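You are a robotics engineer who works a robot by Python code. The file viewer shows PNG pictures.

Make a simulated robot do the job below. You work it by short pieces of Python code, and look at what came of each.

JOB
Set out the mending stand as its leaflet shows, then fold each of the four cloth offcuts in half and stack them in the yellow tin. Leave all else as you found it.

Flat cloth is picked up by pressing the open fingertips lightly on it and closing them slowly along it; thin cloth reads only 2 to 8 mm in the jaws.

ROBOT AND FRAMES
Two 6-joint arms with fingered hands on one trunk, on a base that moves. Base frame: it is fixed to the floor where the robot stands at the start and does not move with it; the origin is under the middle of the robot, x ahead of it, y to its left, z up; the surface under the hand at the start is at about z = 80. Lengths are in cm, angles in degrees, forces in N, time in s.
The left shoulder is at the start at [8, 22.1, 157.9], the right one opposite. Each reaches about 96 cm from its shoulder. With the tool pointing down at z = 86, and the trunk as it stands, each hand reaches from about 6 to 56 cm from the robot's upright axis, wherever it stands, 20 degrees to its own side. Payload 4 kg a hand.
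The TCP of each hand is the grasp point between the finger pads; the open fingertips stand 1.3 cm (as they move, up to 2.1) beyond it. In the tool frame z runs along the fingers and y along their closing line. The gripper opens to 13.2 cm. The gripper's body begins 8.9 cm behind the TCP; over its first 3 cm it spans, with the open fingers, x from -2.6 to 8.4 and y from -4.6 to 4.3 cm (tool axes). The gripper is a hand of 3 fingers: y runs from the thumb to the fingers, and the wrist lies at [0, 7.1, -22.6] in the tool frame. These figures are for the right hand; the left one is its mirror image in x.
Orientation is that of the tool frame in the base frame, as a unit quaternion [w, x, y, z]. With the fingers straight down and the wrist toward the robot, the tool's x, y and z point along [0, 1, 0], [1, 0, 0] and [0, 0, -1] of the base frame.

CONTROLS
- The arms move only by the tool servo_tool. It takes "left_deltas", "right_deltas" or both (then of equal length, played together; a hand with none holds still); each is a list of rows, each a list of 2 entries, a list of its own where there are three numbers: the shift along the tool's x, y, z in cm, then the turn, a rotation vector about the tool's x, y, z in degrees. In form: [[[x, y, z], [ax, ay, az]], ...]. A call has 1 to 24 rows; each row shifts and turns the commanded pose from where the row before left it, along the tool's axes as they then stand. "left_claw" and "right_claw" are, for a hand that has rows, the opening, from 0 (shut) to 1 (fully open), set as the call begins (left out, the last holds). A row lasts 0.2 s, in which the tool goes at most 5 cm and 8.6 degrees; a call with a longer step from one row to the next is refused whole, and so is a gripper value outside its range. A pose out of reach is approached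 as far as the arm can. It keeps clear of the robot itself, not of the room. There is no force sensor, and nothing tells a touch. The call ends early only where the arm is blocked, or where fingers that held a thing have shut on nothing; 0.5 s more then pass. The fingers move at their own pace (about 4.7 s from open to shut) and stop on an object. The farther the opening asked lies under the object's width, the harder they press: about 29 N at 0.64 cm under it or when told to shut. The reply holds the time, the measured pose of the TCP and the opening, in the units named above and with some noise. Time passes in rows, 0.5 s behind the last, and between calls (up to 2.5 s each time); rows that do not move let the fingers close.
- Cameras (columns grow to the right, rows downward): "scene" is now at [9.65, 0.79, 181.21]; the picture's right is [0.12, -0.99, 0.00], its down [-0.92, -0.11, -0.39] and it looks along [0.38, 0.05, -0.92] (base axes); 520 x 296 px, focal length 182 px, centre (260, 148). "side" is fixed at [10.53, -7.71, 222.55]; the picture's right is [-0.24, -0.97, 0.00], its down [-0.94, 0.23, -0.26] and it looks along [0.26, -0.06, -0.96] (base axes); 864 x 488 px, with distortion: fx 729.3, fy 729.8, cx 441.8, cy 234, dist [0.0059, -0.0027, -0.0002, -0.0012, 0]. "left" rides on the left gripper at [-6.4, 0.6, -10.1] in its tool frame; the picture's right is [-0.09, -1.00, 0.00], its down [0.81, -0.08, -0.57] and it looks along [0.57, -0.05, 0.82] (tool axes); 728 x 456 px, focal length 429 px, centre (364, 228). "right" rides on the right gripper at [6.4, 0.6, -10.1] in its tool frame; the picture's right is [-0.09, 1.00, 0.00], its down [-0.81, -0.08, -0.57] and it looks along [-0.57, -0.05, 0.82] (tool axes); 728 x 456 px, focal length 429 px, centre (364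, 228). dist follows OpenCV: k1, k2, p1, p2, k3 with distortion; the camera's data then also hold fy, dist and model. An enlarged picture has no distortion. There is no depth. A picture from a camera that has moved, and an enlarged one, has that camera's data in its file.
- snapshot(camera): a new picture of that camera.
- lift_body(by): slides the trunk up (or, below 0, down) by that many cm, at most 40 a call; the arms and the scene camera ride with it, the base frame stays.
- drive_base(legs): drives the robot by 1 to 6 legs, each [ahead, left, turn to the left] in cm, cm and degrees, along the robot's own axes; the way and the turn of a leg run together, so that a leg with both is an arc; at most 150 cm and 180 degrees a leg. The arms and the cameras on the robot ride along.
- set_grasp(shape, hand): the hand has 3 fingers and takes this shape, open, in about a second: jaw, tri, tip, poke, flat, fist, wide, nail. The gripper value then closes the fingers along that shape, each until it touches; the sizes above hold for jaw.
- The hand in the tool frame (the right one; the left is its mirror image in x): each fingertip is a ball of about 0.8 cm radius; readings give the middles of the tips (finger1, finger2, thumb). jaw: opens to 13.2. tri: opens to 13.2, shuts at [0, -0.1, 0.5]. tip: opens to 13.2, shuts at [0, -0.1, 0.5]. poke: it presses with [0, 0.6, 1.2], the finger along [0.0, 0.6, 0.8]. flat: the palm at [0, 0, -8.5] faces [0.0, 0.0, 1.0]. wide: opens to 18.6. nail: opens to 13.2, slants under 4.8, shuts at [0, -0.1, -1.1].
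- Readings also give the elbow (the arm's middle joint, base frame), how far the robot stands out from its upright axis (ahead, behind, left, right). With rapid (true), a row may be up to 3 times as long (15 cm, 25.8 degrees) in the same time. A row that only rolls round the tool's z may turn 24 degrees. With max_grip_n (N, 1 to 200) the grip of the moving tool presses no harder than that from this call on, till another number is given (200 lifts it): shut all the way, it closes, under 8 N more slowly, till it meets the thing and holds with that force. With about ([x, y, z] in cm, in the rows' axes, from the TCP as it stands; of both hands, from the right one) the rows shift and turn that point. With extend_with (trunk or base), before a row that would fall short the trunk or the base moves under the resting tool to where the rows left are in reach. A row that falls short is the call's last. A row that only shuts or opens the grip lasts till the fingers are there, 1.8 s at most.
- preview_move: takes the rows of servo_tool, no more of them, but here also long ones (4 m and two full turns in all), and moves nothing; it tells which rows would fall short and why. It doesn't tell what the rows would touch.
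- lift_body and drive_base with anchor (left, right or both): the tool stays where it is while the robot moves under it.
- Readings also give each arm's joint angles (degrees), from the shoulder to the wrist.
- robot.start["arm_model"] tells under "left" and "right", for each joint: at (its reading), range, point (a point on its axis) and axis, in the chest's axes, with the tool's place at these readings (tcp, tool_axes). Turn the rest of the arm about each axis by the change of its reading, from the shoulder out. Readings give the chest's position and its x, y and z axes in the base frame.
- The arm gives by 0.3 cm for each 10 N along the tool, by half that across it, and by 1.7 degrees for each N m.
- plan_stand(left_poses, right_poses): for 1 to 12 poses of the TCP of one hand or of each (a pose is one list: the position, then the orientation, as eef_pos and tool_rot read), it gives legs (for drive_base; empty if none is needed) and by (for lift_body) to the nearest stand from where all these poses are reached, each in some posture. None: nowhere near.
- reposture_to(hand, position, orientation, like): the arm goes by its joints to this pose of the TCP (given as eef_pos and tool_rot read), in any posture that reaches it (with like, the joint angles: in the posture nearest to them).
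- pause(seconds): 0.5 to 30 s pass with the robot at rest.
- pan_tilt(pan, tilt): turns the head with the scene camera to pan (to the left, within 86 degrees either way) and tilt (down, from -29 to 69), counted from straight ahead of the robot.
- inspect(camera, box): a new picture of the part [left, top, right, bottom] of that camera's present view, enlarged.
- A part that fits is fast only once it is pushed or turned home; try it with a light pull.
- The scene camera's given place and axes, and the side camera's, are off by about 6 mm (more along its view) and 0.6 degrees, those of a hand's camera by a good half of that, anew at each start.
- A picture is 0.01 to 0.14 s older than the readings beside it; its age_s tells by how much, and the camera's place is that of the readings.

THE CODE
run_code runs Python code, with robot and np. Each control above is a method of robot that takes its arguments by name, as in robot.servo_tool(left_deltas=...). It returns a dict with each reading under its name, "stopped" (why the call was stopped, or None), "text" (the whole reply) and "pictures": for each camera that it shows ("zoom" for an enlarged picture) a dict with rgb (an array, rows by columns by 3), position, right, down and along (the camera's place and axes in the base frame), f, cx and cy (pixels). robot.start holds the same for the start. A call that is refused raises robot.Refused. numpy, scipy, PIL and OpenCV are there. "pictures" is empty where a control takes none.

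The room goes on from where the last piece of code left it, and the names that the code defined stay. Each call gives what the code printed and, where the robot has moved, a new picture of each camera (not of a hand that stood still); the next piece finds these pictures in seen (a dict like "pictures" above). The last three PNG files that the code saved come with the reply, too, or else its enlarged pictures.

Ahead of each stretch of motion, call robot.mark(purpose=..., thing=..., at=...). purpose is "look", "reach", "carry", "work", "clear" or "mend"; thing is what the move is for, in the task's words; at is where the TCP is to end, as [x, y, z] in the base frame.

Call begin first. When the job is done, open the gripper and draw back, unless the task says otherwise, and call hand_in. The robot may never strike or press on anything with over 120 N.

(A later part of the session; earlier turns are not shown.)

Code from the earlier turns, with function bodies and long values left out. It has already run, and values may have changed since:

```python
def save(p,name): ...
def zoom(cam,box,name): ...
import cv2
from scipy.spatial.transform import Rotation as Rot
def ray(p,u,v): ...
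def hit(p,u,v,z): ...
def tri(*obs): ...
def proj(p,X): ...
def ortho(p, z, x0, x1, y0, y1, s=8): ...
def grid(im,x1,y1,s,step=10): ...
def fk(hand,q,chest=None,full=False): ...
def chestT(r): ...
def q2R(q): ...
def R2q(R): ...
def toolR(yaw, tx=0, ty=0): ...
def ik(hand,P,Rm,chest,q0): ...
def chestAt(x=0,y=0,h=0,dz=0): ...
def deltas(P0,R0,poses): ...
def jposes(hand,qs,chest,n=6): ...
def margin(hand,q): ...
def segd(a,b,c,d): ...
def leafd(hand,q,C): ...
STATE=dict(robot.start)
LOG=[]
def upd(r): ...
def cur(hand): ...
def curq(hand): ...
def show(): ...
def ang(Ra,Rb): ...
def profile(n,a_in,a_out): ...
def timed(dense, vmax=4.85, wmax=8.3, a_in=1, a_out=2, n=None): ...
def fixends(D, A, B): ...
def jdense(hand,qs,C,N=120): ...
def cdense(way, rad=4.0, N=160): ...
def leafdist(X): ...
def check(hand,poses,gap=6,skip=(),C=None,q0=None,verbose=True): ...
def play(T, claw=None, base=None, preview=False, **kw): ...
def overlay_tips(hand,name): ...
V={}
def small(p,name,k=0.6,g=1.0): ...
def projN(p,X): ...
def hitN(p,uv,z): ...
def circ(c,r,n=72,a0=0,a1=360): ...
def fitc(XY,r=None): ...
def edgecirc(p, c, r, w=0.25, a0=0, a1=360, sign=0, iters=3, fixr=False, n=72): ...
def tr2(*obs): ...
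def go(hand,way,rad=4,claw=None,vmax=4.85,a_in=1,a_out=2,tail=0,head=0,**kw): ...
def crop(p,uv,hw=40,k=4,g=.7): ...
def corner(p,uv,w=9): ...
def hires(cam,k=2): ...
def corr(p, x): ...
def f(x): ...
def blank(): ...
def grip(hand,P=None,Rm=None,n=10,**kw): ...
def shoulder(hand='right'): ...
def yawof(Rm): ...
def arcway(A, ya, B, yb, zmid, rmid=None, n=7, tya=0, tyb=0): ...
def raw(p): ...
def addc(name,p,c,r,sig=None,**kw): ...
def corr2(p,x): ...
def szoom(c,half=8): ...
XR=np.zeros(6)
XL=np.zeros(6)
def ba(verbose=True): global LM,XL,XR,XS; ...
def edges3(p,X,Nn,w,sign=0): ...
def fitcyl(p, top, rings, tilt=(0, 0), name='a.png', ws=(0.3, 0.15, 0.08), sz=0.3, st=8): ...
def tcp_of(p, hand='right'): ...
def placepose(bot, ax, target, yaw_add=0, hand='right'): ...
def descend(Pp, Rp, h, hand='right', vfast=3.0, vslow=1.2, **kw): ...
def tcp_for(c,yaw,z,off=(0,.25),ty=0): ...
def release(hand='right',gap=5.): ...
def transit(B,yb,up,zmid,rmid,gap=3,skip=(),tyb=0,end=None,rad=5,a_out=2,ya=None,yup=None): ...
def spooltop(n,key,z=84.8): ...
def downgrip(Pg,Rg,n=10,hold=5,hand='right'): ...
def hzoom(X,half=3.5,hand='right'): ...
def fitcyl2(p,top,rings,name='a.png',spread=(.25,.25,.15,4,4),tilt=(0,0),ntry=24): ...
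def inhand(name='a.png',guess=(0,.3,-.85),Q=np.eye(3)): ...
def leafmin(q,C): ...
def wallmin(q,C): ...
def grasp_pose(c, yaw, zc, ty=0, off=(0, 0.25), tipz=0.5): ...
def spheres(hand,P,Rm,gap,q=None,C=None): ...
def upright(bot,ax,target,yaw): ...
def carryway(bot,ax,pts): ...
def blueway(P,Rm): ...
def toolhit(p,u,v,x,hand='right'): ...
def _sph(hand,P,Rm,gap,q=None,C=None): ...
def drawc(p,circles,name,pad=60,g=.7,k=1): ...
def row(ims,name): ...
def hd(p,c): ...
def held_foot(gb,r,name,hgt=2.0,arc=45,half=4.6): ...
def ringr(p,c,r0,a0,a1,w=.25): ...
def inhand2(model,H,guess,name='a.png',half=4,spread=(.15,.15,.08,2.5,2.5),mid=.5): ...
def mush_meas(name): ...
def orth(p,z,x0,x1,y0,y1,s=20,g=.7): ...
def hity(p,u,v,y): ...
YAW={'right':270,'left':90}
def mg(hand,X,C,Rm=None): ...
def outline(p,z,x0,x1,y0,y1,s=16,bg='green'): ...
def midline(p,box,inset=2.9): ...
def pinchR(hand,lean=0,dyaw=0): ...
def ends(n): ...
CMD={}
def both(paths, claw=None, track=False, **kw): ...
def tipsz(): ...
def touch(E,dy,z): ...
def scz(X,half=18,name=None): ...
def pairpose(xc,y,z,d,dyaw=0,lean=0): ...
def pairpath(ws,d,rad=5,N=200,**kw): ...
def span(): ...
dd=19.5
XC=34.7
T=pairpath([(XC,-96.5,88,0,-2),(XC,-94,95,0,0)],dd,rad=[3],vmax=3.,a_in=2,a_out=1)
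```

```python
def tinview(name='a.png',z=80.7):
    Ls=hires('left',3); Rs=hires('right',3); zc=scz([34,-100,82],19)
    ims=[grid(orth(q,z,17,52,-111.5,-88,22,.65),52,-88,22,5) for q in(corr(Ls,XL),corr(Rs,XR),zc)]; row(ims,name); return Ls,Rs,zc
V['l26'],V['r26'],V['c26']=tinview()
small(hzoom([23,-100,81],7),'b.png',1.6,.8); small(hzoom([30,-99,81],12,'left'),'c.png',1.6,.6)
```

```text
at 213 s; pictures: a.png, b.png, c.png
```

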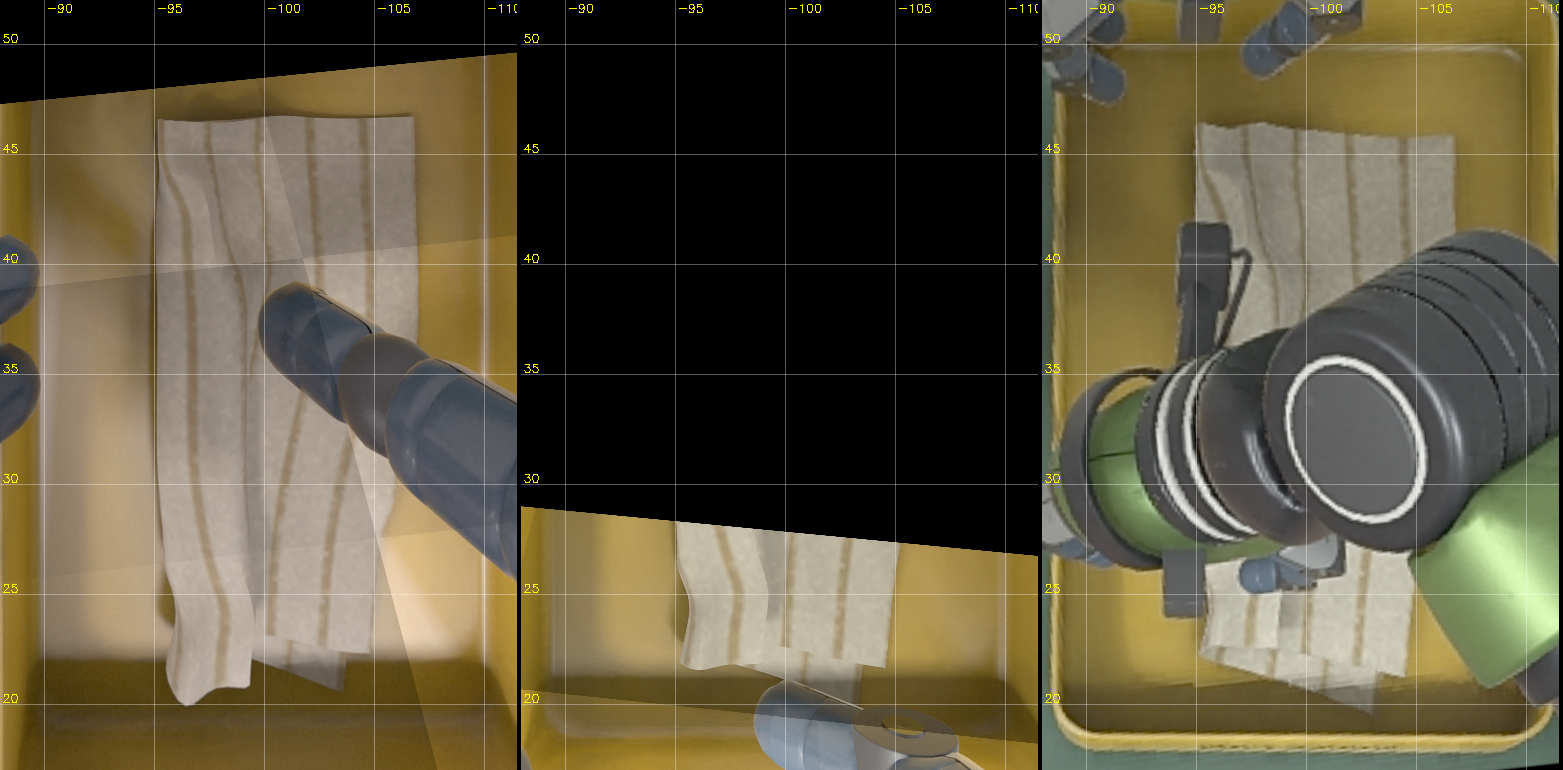

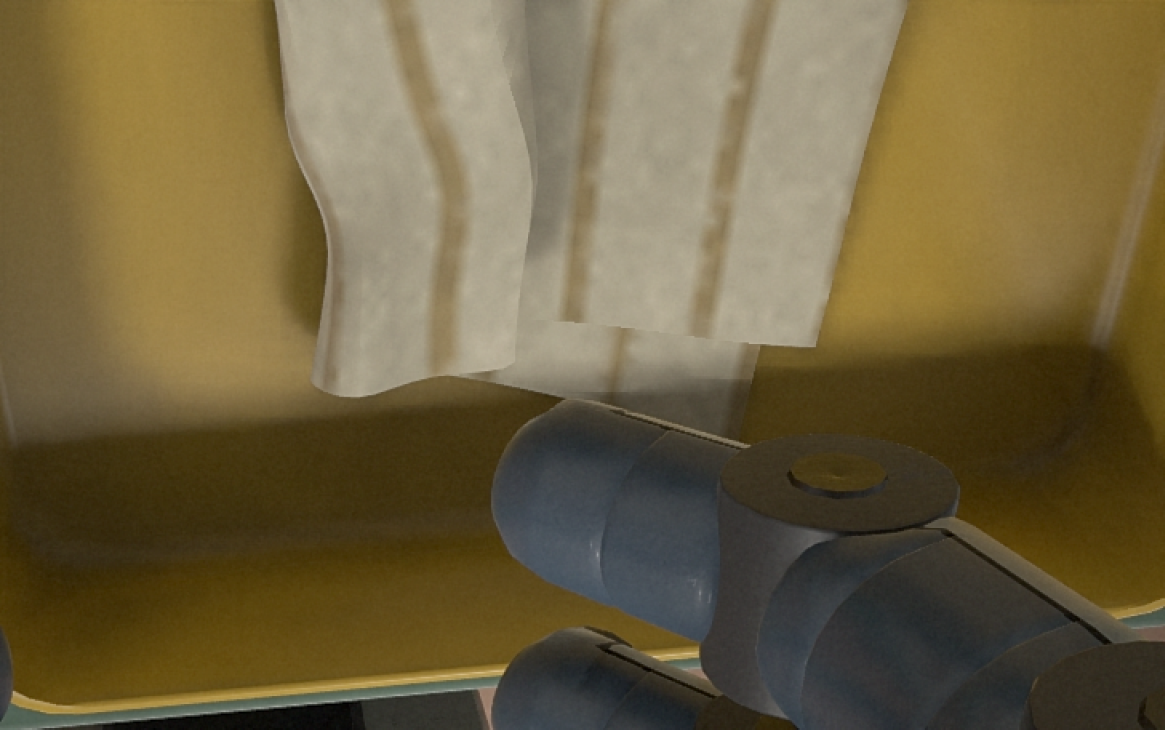

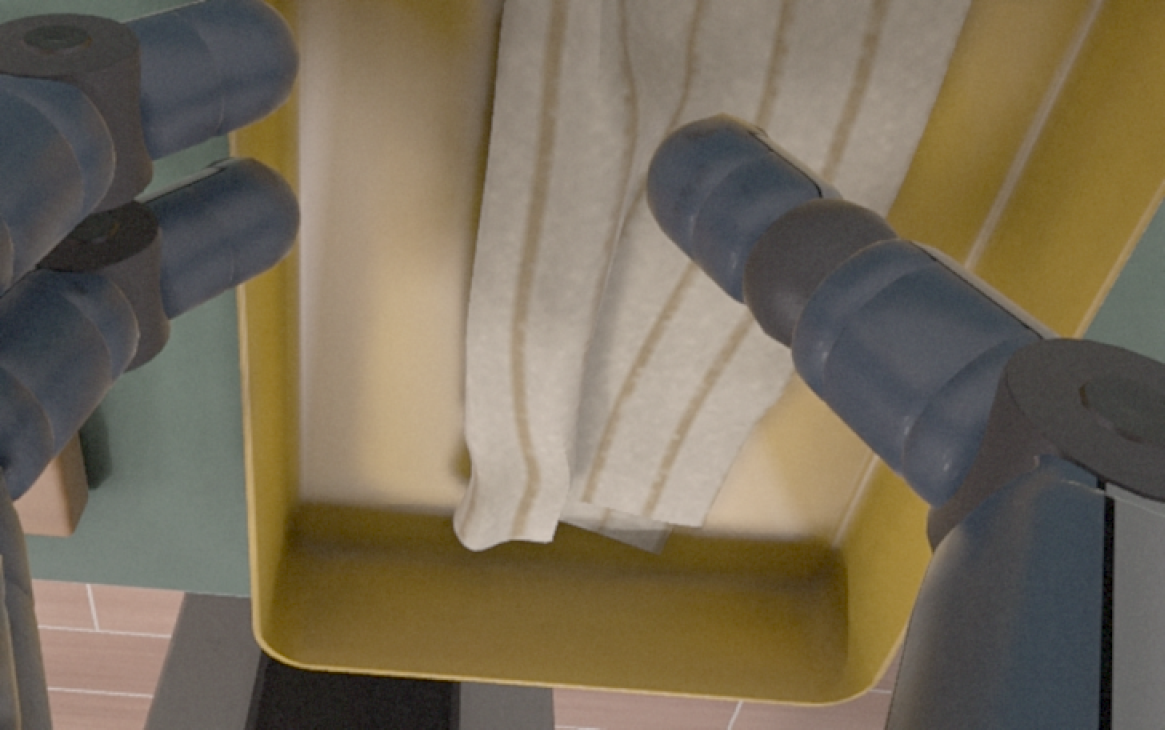

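```python
robot.mark(purpose='mend',thing='striped cloth offcut',at=[24.6,-100.3,81.8])
def strokepose(hand,x,ypin,gap,zb,dh):
    # the tips on the -y side rest at ypin with their bottoms at zb; the tips on the +y side stand dh higher
    b=gap+1.65; Rm=toolR(YAW[hand]); g=gap/2+.8
    pin,mov=(np.array([0,g,.52]),np.array([0,-g-.05,.40])) if hand=='right' else (np.array([0,-g-.05,.40]),np.array([0,g,.52]))
    cur_dh=(Rm@(mov-pin))[2]; Rm=Rot.from_euler('x',(dh-cur_dh)/b).as_matrix()@Rm
    return np.array([x,ypin,zb+.8])-Rm@pin,Rm
Ps,Rs=strokepose('right',24.6,-102.3,2.4,80.45,.2); print(Ps)
T=timed({'right':cdense([cur('right'),(Ps+[0,0,3],Rs),(Ps+[0,0,.8],Rs)],2)},vmax=3.,a_in=1,a_out=1)['right']+[(Ps+[0,0,.3],Rs),(Ps,Rs)]
CMD.clear(); r=both({'right':T},claw={'right':2.4/13.2}); show(); tipsz()
small(hzoom([24,-99,81],7),'a.png',1.4,.8)
```

```text
[  24.6  -100.31   81.81]
left [ 44.33 -94.05  95.03] yaw 90.2 z [-0.    0.02 -1.  ] gap 4.45 q [-26.   4.  91.  35. -78. 114.]
right [  24.66 -100.3    82.1 ] yaw 270.1 z [ 0.    0.02 -1.  ] gap 2.47 q [-18. -25.  94.  45. -62.  89.]
t 214.8 chest [-0.34, -91.36, 155.89] base [-0.7, -91.6, -0.2]
left cmd-meas None tip bottoms [np.float64(93.61), np.float64(93.67), np.float64(93.74)] [[-1.22, 3.03, 0.68], [1.29, 2.97, 0.62], [0.06, -3.15, 0.43]]
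right cmd-meas [-0.06 -0.01 -0.29] tip bottoms [np.float64(80.78), np.float64(80.78), np.float64(80.93)] [[1.25, 2.01, 0.48], [-1.19, 2.03, 0.47], [-0.05, -1.97, 0.41]]
at 215 s; pictures: scene, right, side, a.png
```

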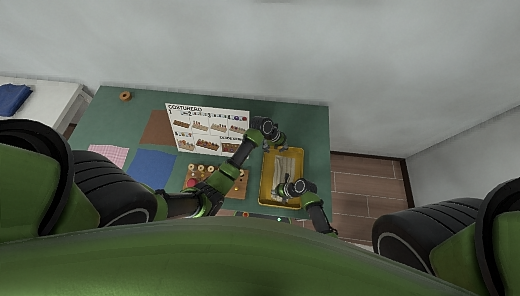

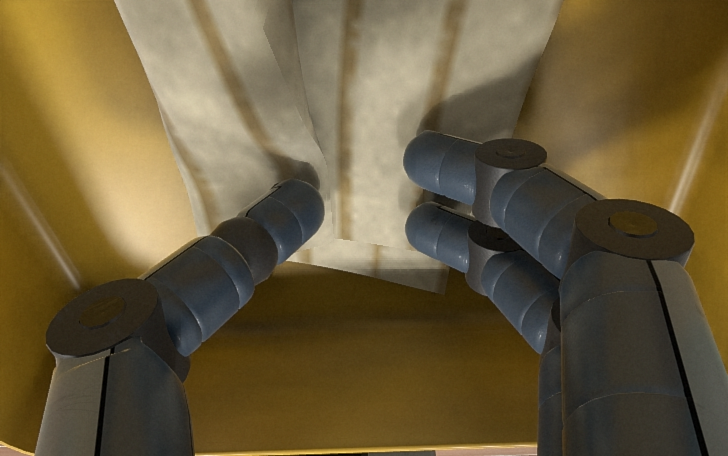

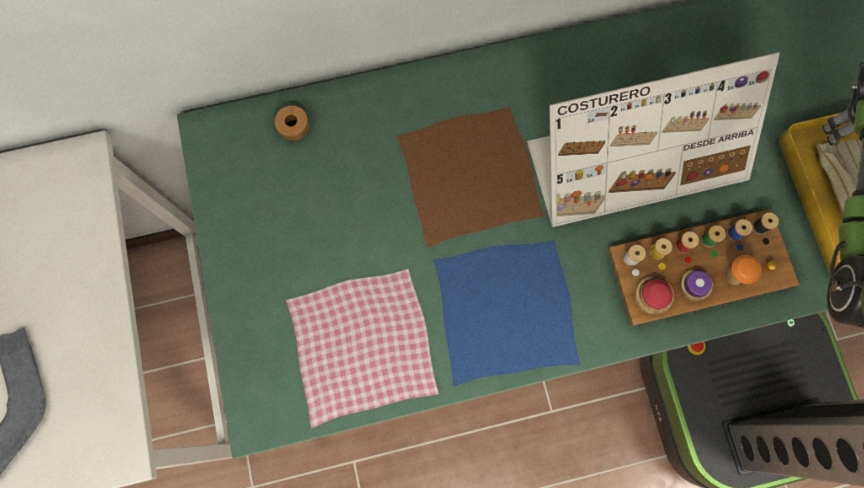

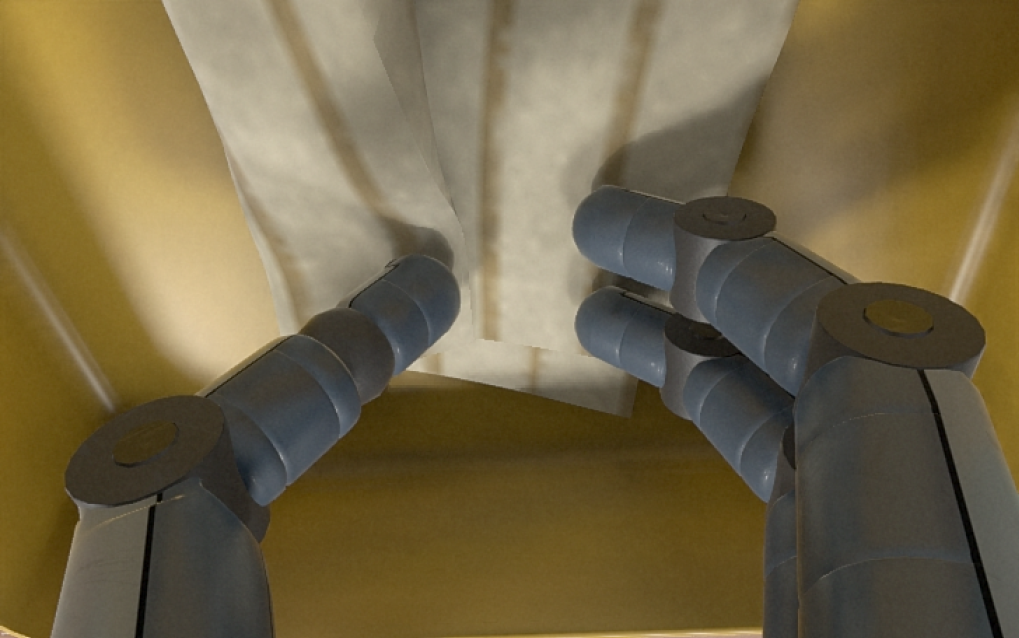

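```python
g0,g1=2.45,7.2; gs=[min(g1,g0+.56*(i+1)) for i in range(10)]
T=[strokepose('right',24.6,-102.3,g,80.45,.2-.15*(g-g0)/(g1-g0)) for g in gs]
r=both({'right':T},claw={'right':g1/13.2},track=True); show(); tipsz()
small(hzoom([24,-99,81],8),'a.png',1.4,.8)
```

```text
left [ 44.37 -94.06  95.01] yaw 90.2 z [-0.    0.02 -1.  ] gap 4.45 q [-26.   4.  91.  35. -78. 114.]
right [ 24.67 -97.88  81.94] yaw 270.1 z [ 0.01 -0.   -1.  ] gap 2.85 q [-27. -24.  93.  43. -57.  97.]
t 217.2 chest [-0.28, -91.38, 155.87] base [-0.7, -91.6, -0.2]
left cmd-meas None tip bottoms [np.float64(93.59), np.float64(93.65), np.float64(93.72)] [[-1.22, 3.03, 0.68], [1.29, 2.97, 0.62], [0.06, -3.15, 0.43]]
right cmd-meas [-0.07 -0.02 -0.2 ] tip bottoms [np.float64(80.76), np.float64(80.58), np.float64(80.76)] [[1.28, 1.59, 0.39], [-1.11, 2.19, 0.56], [-0.01, -2.33, 0.37]]
at 217 s; pictures: scene, right, side, a.png
```

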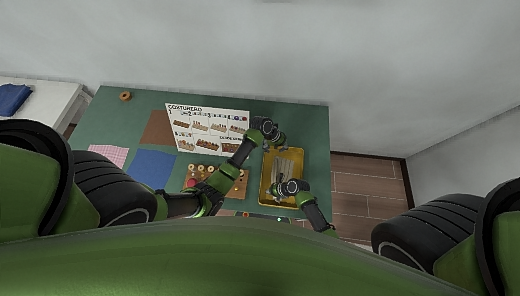

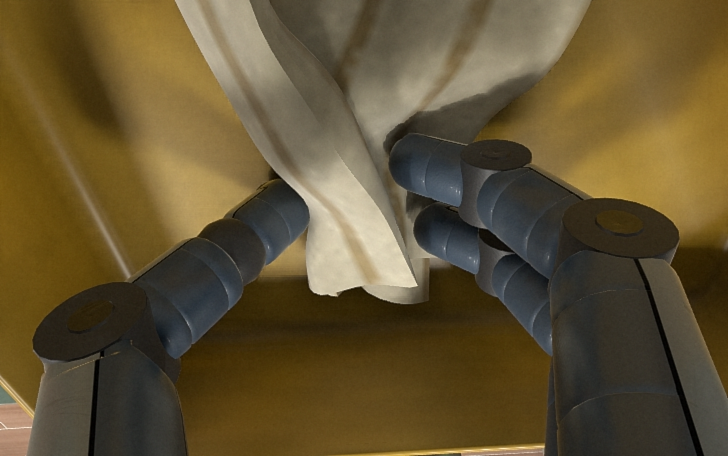

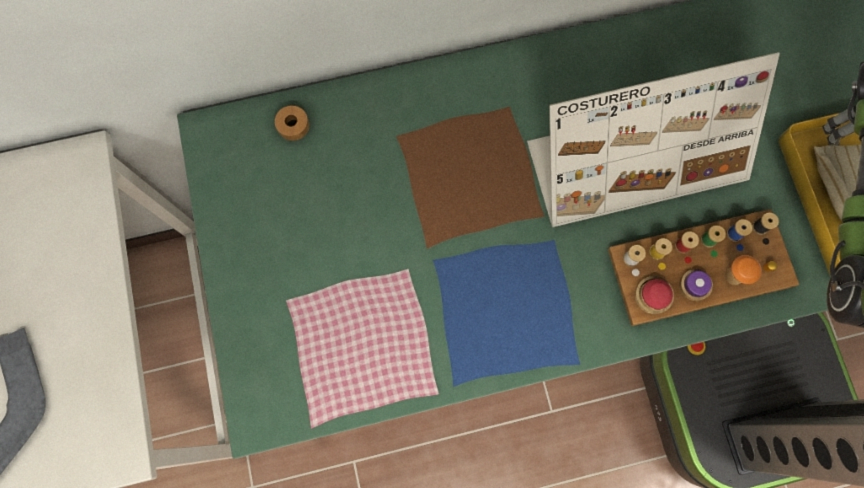

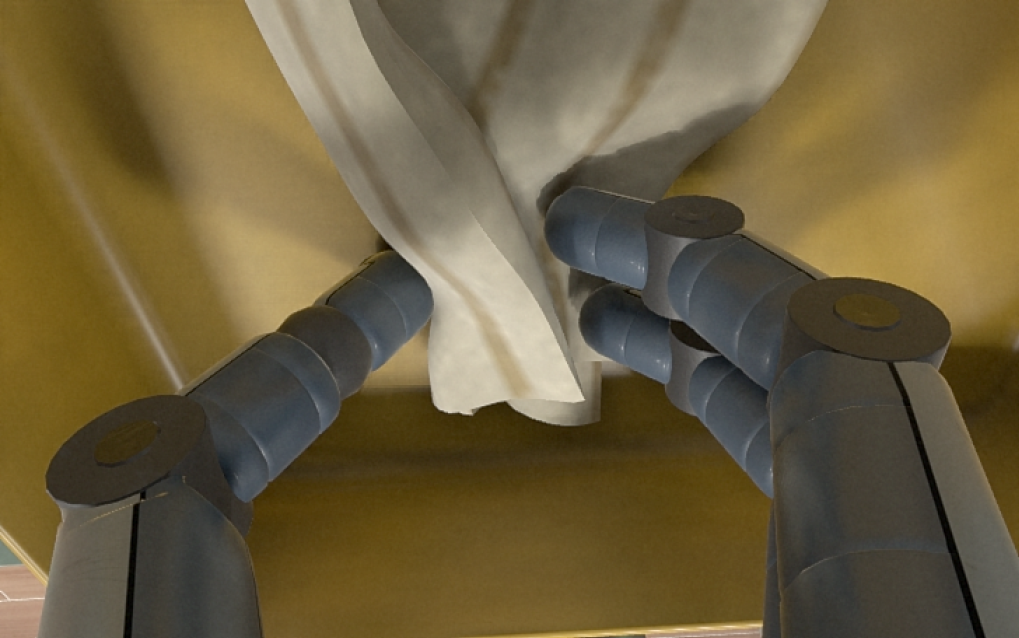

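```python
P0_,R0_=CMD['right']
T=[(P0_+[0,0,h_],R0_) for h_ in(.06,.12,.16,.2,.22,.24,.26,.28,.3,.32)]
r=both({'right':T},track=True); show(); tipsz()
small(hzoom([24,-99,81],8),'a.png',1.4,.8)
```

```text
left [ 44.39 -94.06  95.02] yaw 90.2 z [-0.    0.02 -1.  ] gap 4.45 q [-26.   4.  91.  35. -78. 114.]
right [ 24.64 -97.9   82.09] yaw 270.1 z [ 0. -0. -1.] gap 2.89 q [-27. -24.  94.  43. -58.  97.]
t 219.3 chest [-0.25, -91.37, 155.87] base [-0.69, -91.6, -0.2]
left cmd-meas None tip bottoms [np.float64(93.6), np.float64(93.66), np.float64(93.73)] [[-1.22, 3.03, 0.68], [1.29, 2.97, 0.62], [0.06, -3.15, 0.43]]
right cmd-meas [-0.04  0.   -0.03] tip bottoms [np.float64(80.88), np.float64(80.73), np.float64(80.91)] [[1.17, 1.51, 0.42], [-1.11, 2.19, 0.56], [0.02, -2.53, 0.38]]
at 219 s; pictures: scene, side, a.png
```

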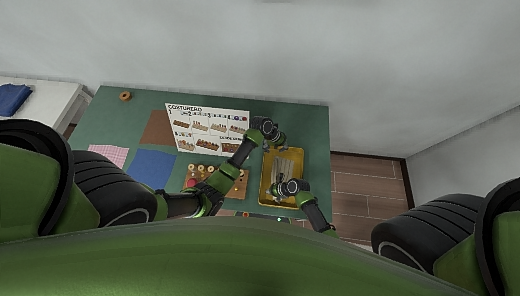

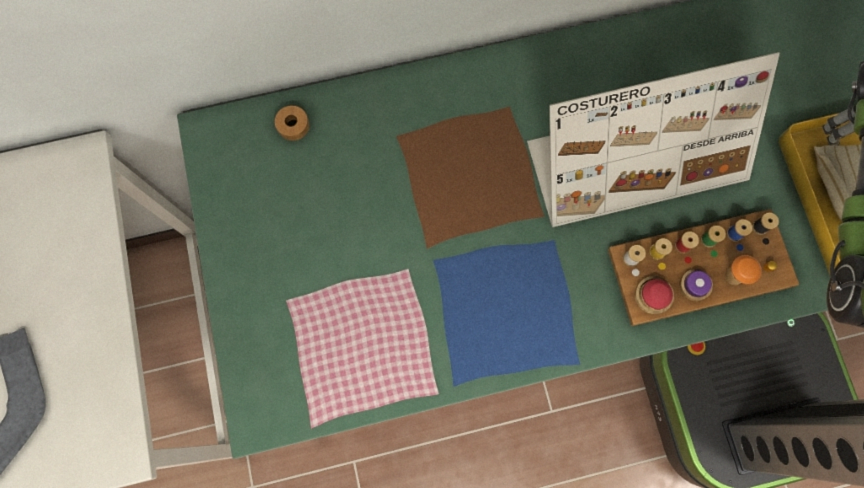

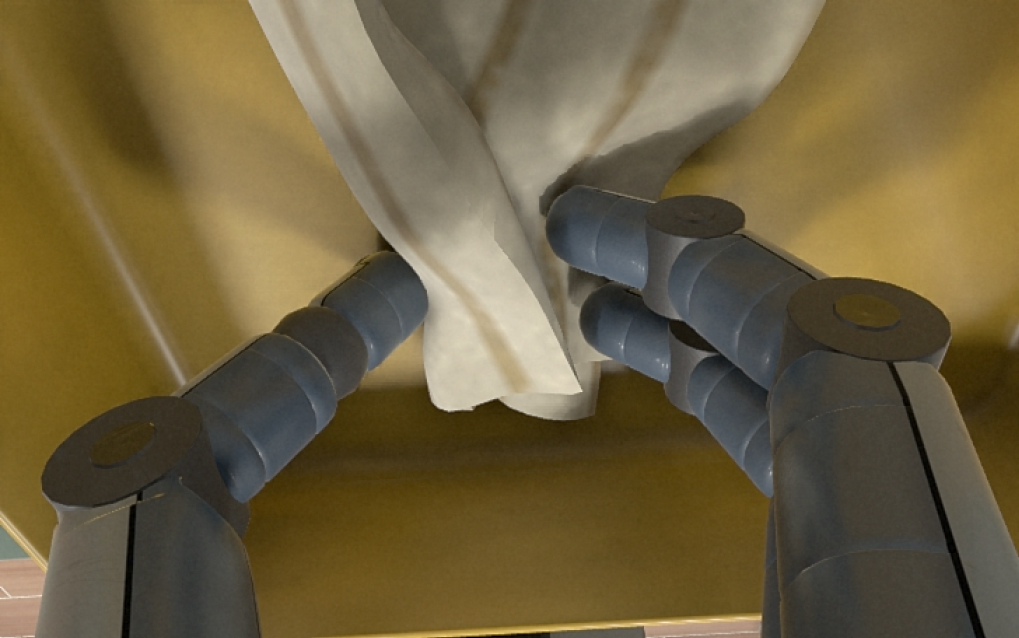

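```python
show()
```

```text
left [ 44.39 -94.06  95.02] yaw 90.2 z [-0.    0.02 -1.  ] gap 4.45 q [-26.   4.  91.  35. -78. 114.]
right [ 24.64 -97.9   82.09] yaw 270.1 z [ 0. -0. -1.] gap 2.89 q [-27. -24.  94.  43. -58.  97.]
t 219.3 chest [-0.25, -91.37, 155.87] base [-0.69, -91.6, -0.2]
at 219 s; pictures: none, as the robot has not moved
```

```python
Ls,Rs,zc=tinview('a.png')
small(Rs,'b.png',1/3*1.5,0.7) if False else None
import inspect as _i
from PIL import Image
Image.fromarray(Rs['rgb']).resize((1456,912)).save('b.png')
Image.fromarray(Ls['rgb']).resize((1456,912)).save('c.png')
```

```text
at 219 s; pictures: a.png, b.png, c.png
```

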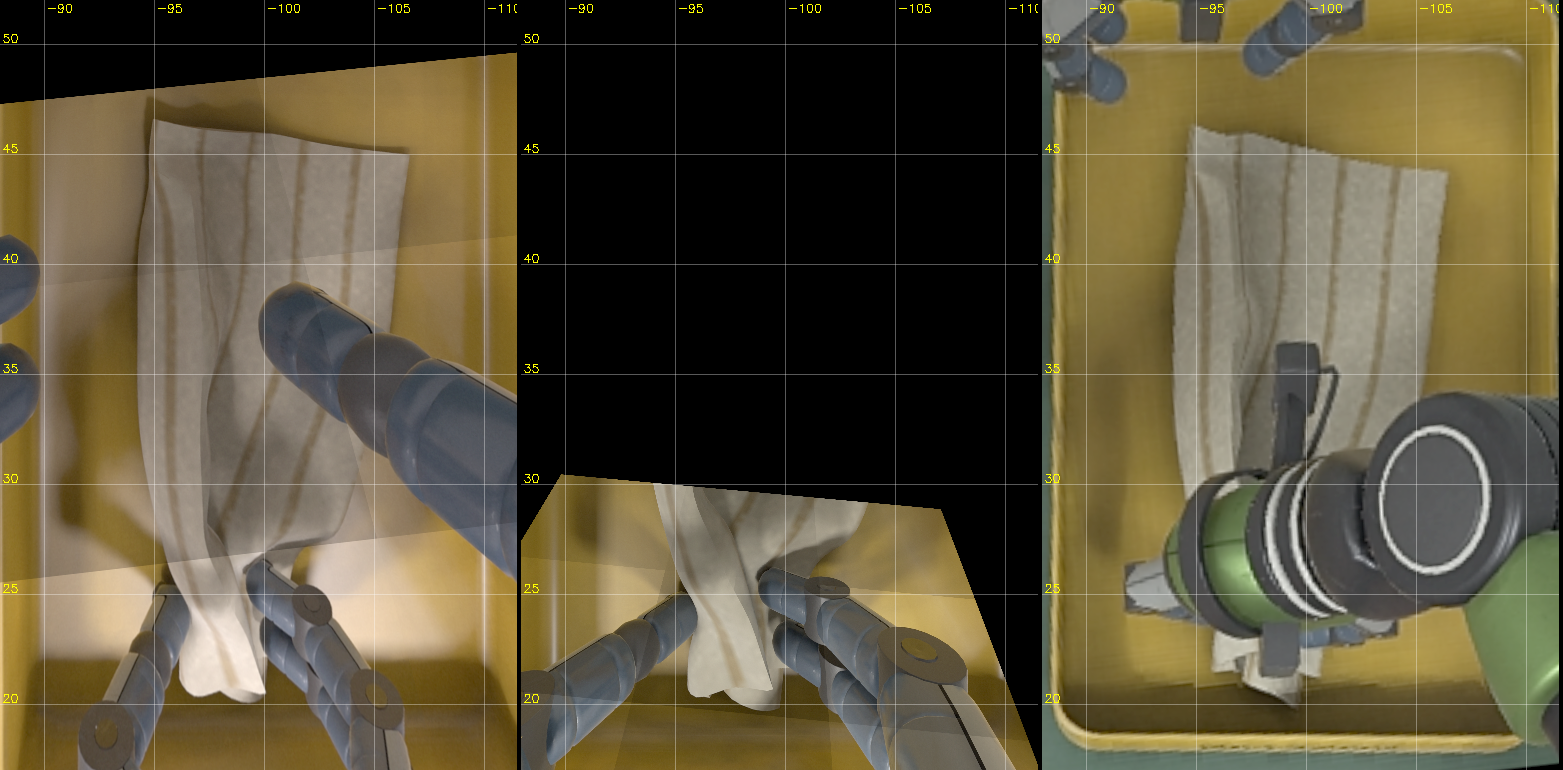

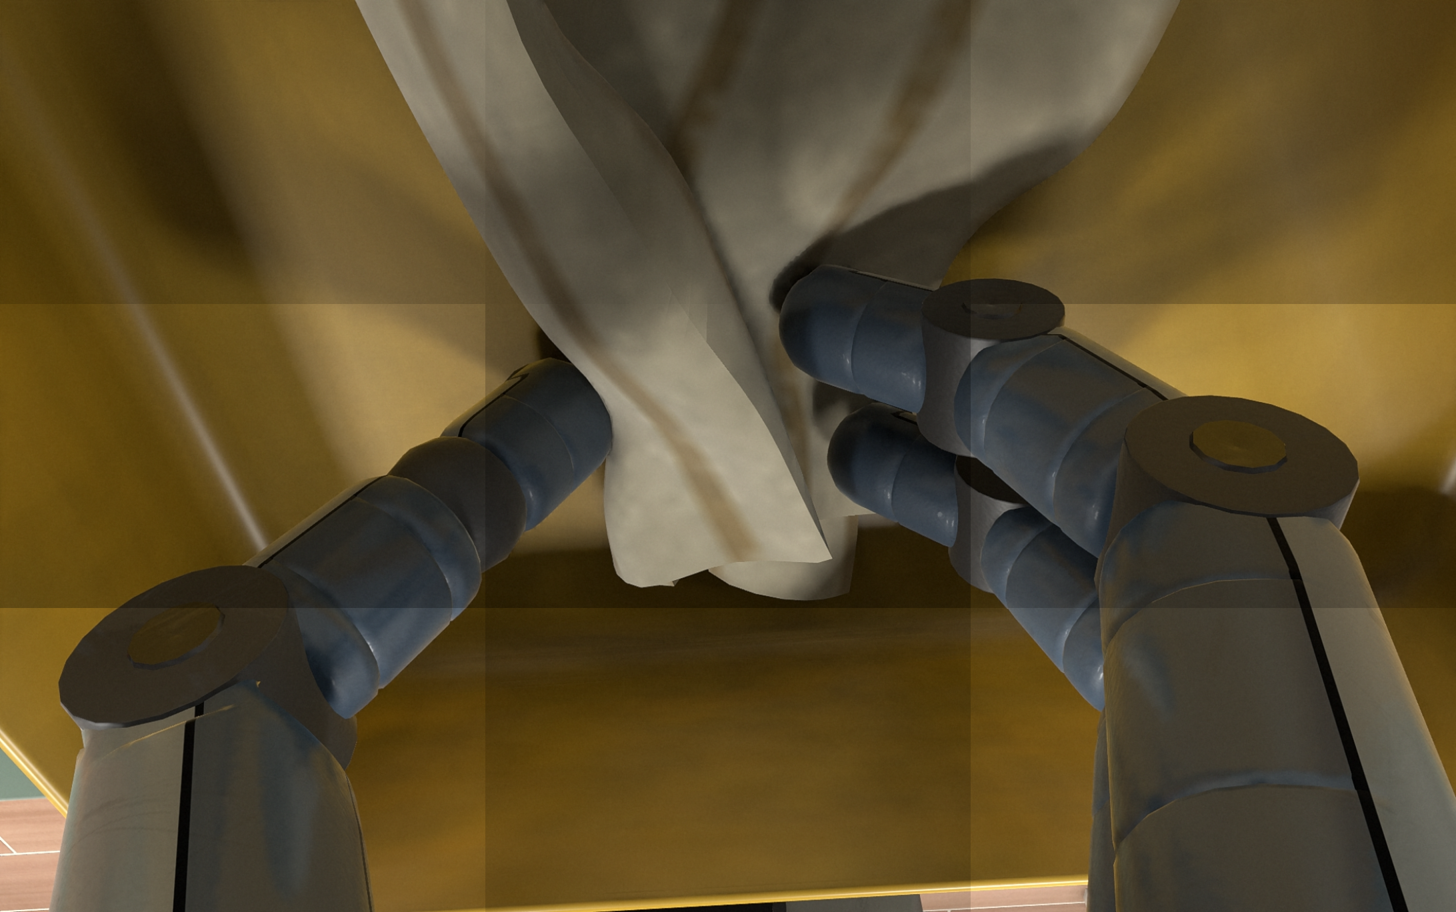

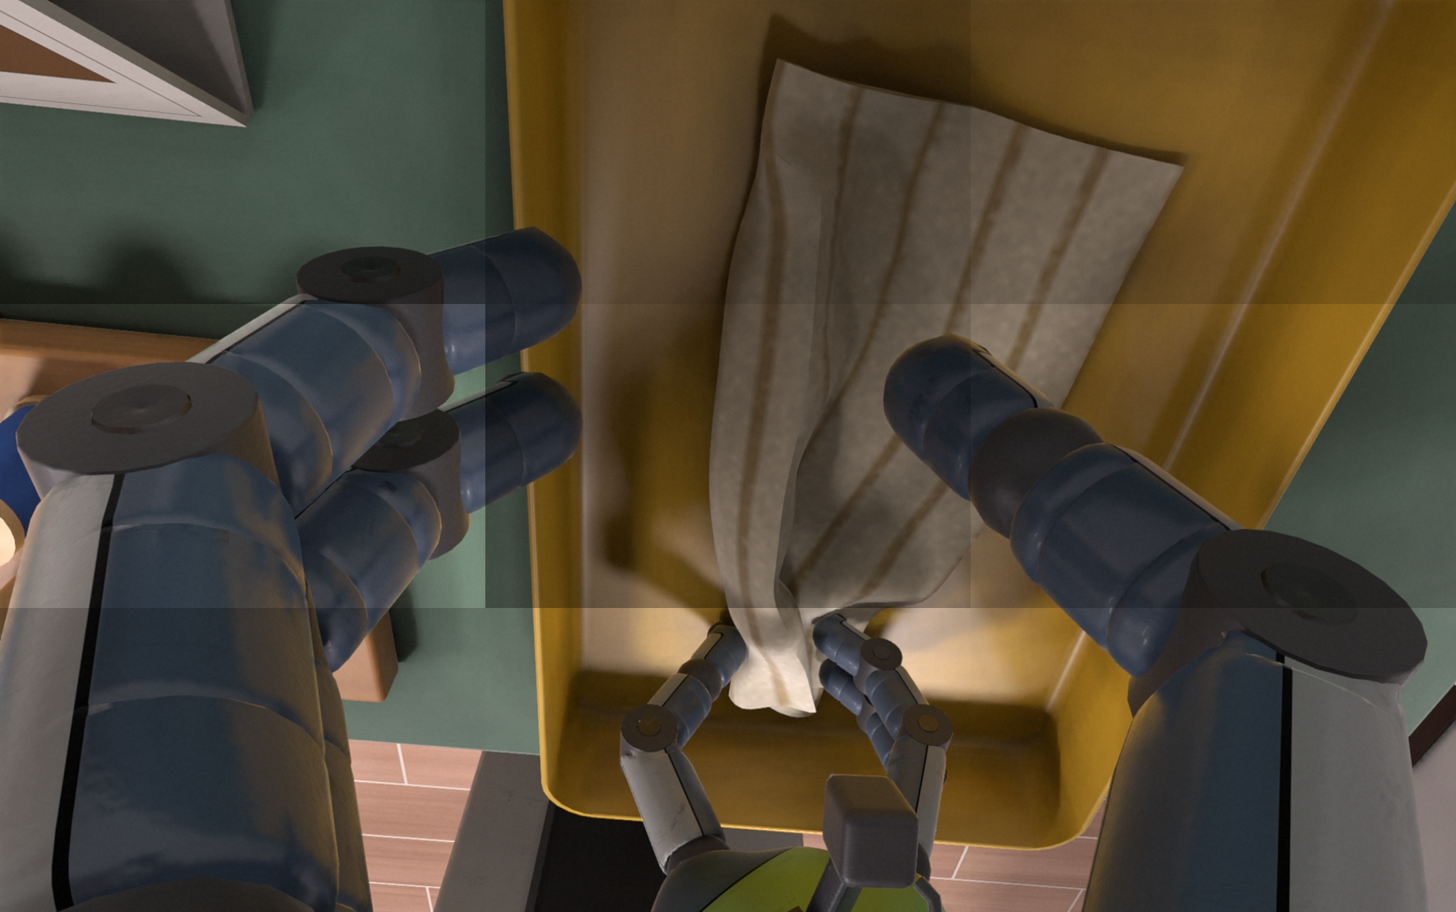

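```python
for t in LOG[-3:]: print(t); print('-----')
tipsz(); blank()
```

```text
time_s: 214.8
left_eef_pos: [44.33, -94.05, 95.03]
left_tool_rot: [0.0, -0.002, 1.0, 0.01]
left_finger_gap: 4.45
left_shape: jaw
left_fingertips: [[-1.22, 3.03, 0.68], [1.29, 2.97, 0.62], [0.06, -3.15, 0.43]]
left_joint angles: [-26.1, 4.0, 0.0, 90.7, 35.1, -77.5, 114.1]
left_elbow: [13.4, -72.1, 118.8]
right_eef_pos: [24.66, -100.3, 82.1]
right_tool_rot: [-0.01, 1.0, 0.001, 0.002]
right_finger_gap: 2.47
right_shape: jaw
right_fingertips: [[1.25, 2.01, 0.48], [-1.19, 2.03, 0.47], [-0.05, -1.97, 0.41]]
right_joint angles: [-18.5, -25.3, 0.0, 94.2, 44.9, -62.3, 88.6]
right_elbow: [-4.5, -117.4, 120.4]
right joints allow a turn about the tool's z of: [40.0, -290.0]
trunk travel left (down, up): [-81.1, 2.9]
robot x, y, heading: [-0.7, -91.6, -0.2]
stands out: [54.0, 29.0, 32.0, 33.0]
chest position: [-0.34, -91.36, 155.89]
chest axes: [[1.0, -0.0051, -0.0005], [0.0051, 1.0, 0.0002], [0.0005, -0.0002, 1.0]]
head pan, tilt: [6.7, 67.1]
-----
time_s: 217.2
left_eef_pos: [44.37, -94.06, 95.01]
left_tool_rot: [0.0, -0.002, 1.0, 0.01]
left_finger_gap: 4.45
left_shape: jaw
left_fingertips: [[-1.22, 3.03, 0.68], [1.29, 2.97, 0.62], [0.06, -3.15, 0.43]]
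left_joint angles: [-26.1, 4.0, 0.0, 90.7, 35.1, -77.5, 114.1]
left_elbow: [13.4, -72.1, 118.7]
right_eef_pos: [24.67, -97.88, 81.94]
right_tool_rot: [0.002, 1.0, 0.001, 0.003]
right_finger_gap: 2.85
right_shape: jaw
right_fingertips: [[1.28, 1.59, 0.39], [-1.11, 2.19, 0.56], [-0.01, -2.33, 0.37]]
right_joint angles: [-27.2, -23.8, 0.0, 93.4, 42.6, -57.2, 96.7]
right_elbow: [-3.0, -118.7, 120.0]
right joints allow a turn about the tool's z of: [30.0, -300.0]
trunk travel left (down, up): [-81.1, 2.9]
robot x, y, heading: [-0.7, -91.6, -0.2]
stands out: [54.0, 29.0, 32.0, 35.0]
chest position: [-0.28, -91.38, 155.87]
chest axes: [[1.0, -0.0051, -0.001], [0.0051, 1.0, 0.0004], [0.001, -0.0004, 1.0]]
head pan, tilt: [6.7, 67.1]
-----
time_s: 219.3
left_eef_pos: [44.39, -94.06, 95.02]
left_tool_rot: [0.0, -0.002, 1.0, 0.01]
left_finger_gap: 4.45
left_shape: jaw
left_fingertips: [[-1.22, 3.03, 0.68], [1.29, 2.97, 0.62], [0.06, -3.15, 0.43]]
left_joint angles: [-26.1, 4.0, 0.0, 90.7, 35.1, -77.5, 114.1]
left_elbow: [13.4, -72.1, 118.7]
right_eef_pos: [24.64, -97.9, 82.09]
right_tool_rot: [0.001, 1.0, 0.001, 0.002]
right_finger_gap: 2.89
right_shape: jaw
right_fingertips: [[1.17, 1.51, 0.42], [-1.11, 2.19, 0.56], [0.02, -2.53, 0.38]]
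right_joint angles: [-27.0, -24.0, 0.0, 93.8, 42.7, -57.5, 96.7]
right_elbow: [-3.1, -118.7, 120.1]
right joints allow a turn about the tool's z of: [30.0, -300.0]
trunk travel left (down, up): [-81.1, 2.9]
robot x, y, heading: [-0.69, -91.6, -0.2]
stands out: [54.0, 29.0, 32.0, 35.0]
chest position: [-0.25, -91.37, 155.87]
chest axes: [[1.0, -0.0051, -0.0011], [0.0051, 1.0, 0.0003], [0.0011, -0.0004, 1.0]]
head pan, tilt: [6.7, 67.1]
-----
left cmd-meas None tip bottoms [np.float64(93.6), np.float64(93.66), np.float64(93.73)] [[-1.22, 3.03, 0.68], [1.29, 2.97, 0.62], [0.06, -3.15, 0.43]]
right cmd-meas [-0.04  0.   -0.03] tip bottoms [np.float64(80.88), np.float64(80.73), np.float64(80.91)] [[1.17, 1.51, 0.42], [-1.11, 2.19, 0.56], [0.02, -2.53, 0.38]]
at 219 s; pictures: a.png
```

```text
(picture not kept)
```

```python
robot.mark(purpose='mend',thing='striped cloth offcut',at=[24.6,-100.3,83.3])
g0=2.9; g1=7.0; n=8
P1=[strokepose('right',24.64,-99.9,min(g1,g0+(g1-g0)*(i+.3)/7.3),81.0,1.1*(i+1)/n) for i in range(n)]
r=both({'right':P1},claw={'right':g1/13.2},track=True,max_grip_n=25)
print(r['stopped']); show(); tipsz()
P,Rm=cur('right'); print([ (P+Rm@np.array(t)).round(2) for t in STATE['right_fingertips']])
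Ls,Rs,zc=tinview('a.png')
```

```text
None
left [ 44.39 -94.06  95.01] yaw 90.2 z [-0.    0.02 -1.  ] gap 4.45 q [-26.   4.  91.  35. -78. 114.]
right [ 24.7  -95.7   82.82] yaw 270.1 z [ 0.    0.12 -0.99] gap 6.95 q [-26. -24.  93.  51. -58.  91.]
t 221.5 chest [-0.24, -91.37, 155.87] base [-0.7, -91.6, -0.2]
left cmd-meas None tip bottoms [np.float64(93.59), np.float64(93.65), np.float64(93.72)] [[-1.22, 3.03, 0.68], [1.29, 2.97, 0.62], [0.06, -3.15, 0.43]]
right cmd-meas [-0.06  0.01 -0.02] tip bottoms [np.float64(81.09), np.float64(81.0), np.float64(82.15)] [[1.17, 4.28, 0.44], [-1.11, 4.22, 0.53], [0.03, -4.35, 0.38]]
[array([ 25.88, -99.9 ,  81.89]), array([ 23.6 , -99.83,  81.8 ]), array([ 24.72, -91.34,  82.95])]
at 221 s; pictures: scene, right, side, a.png
```

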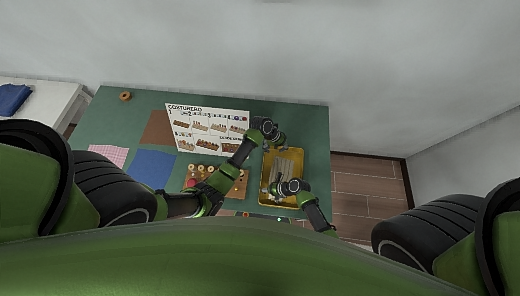

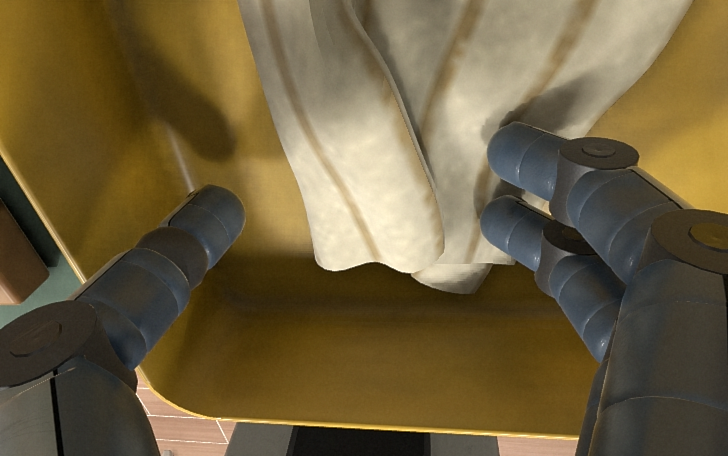

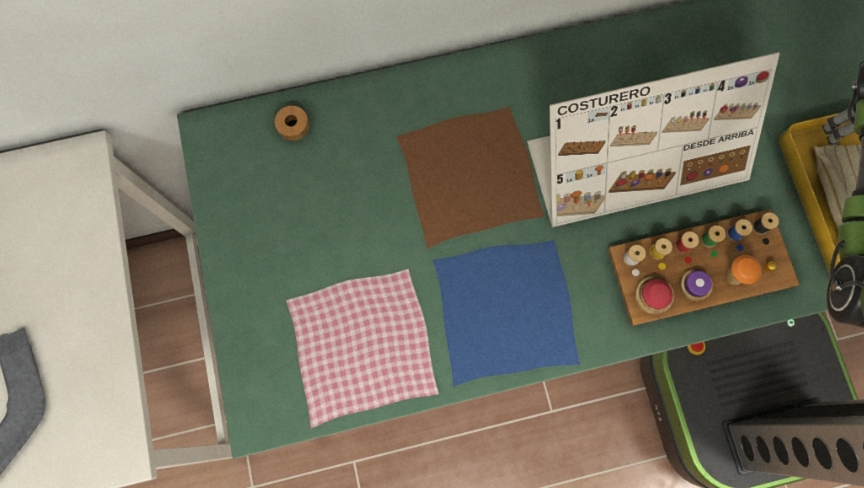

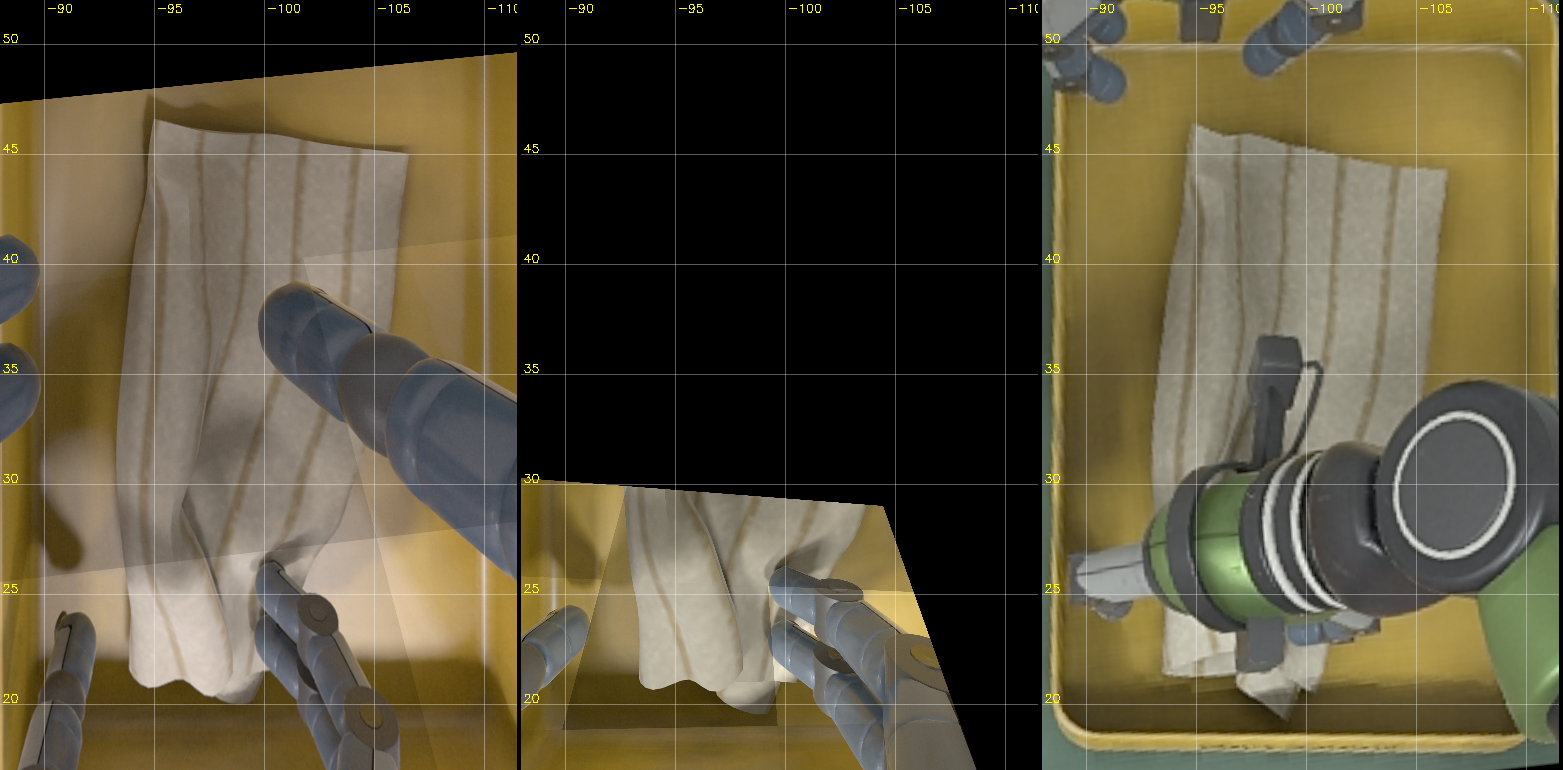

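```python
z=hzoom([22.5,-98.5,81],4.0,'right'); small(z,'a.png',2,.8)
z=scz([23,-98.5,81],6); small(z,'b.png',2,.7)
z=hzoom([23,-98.5,81],5,'left'); small(z,'c.png',2,.7)
```

```text
at 221 s; pictures: a.png, b.png, c.png
```

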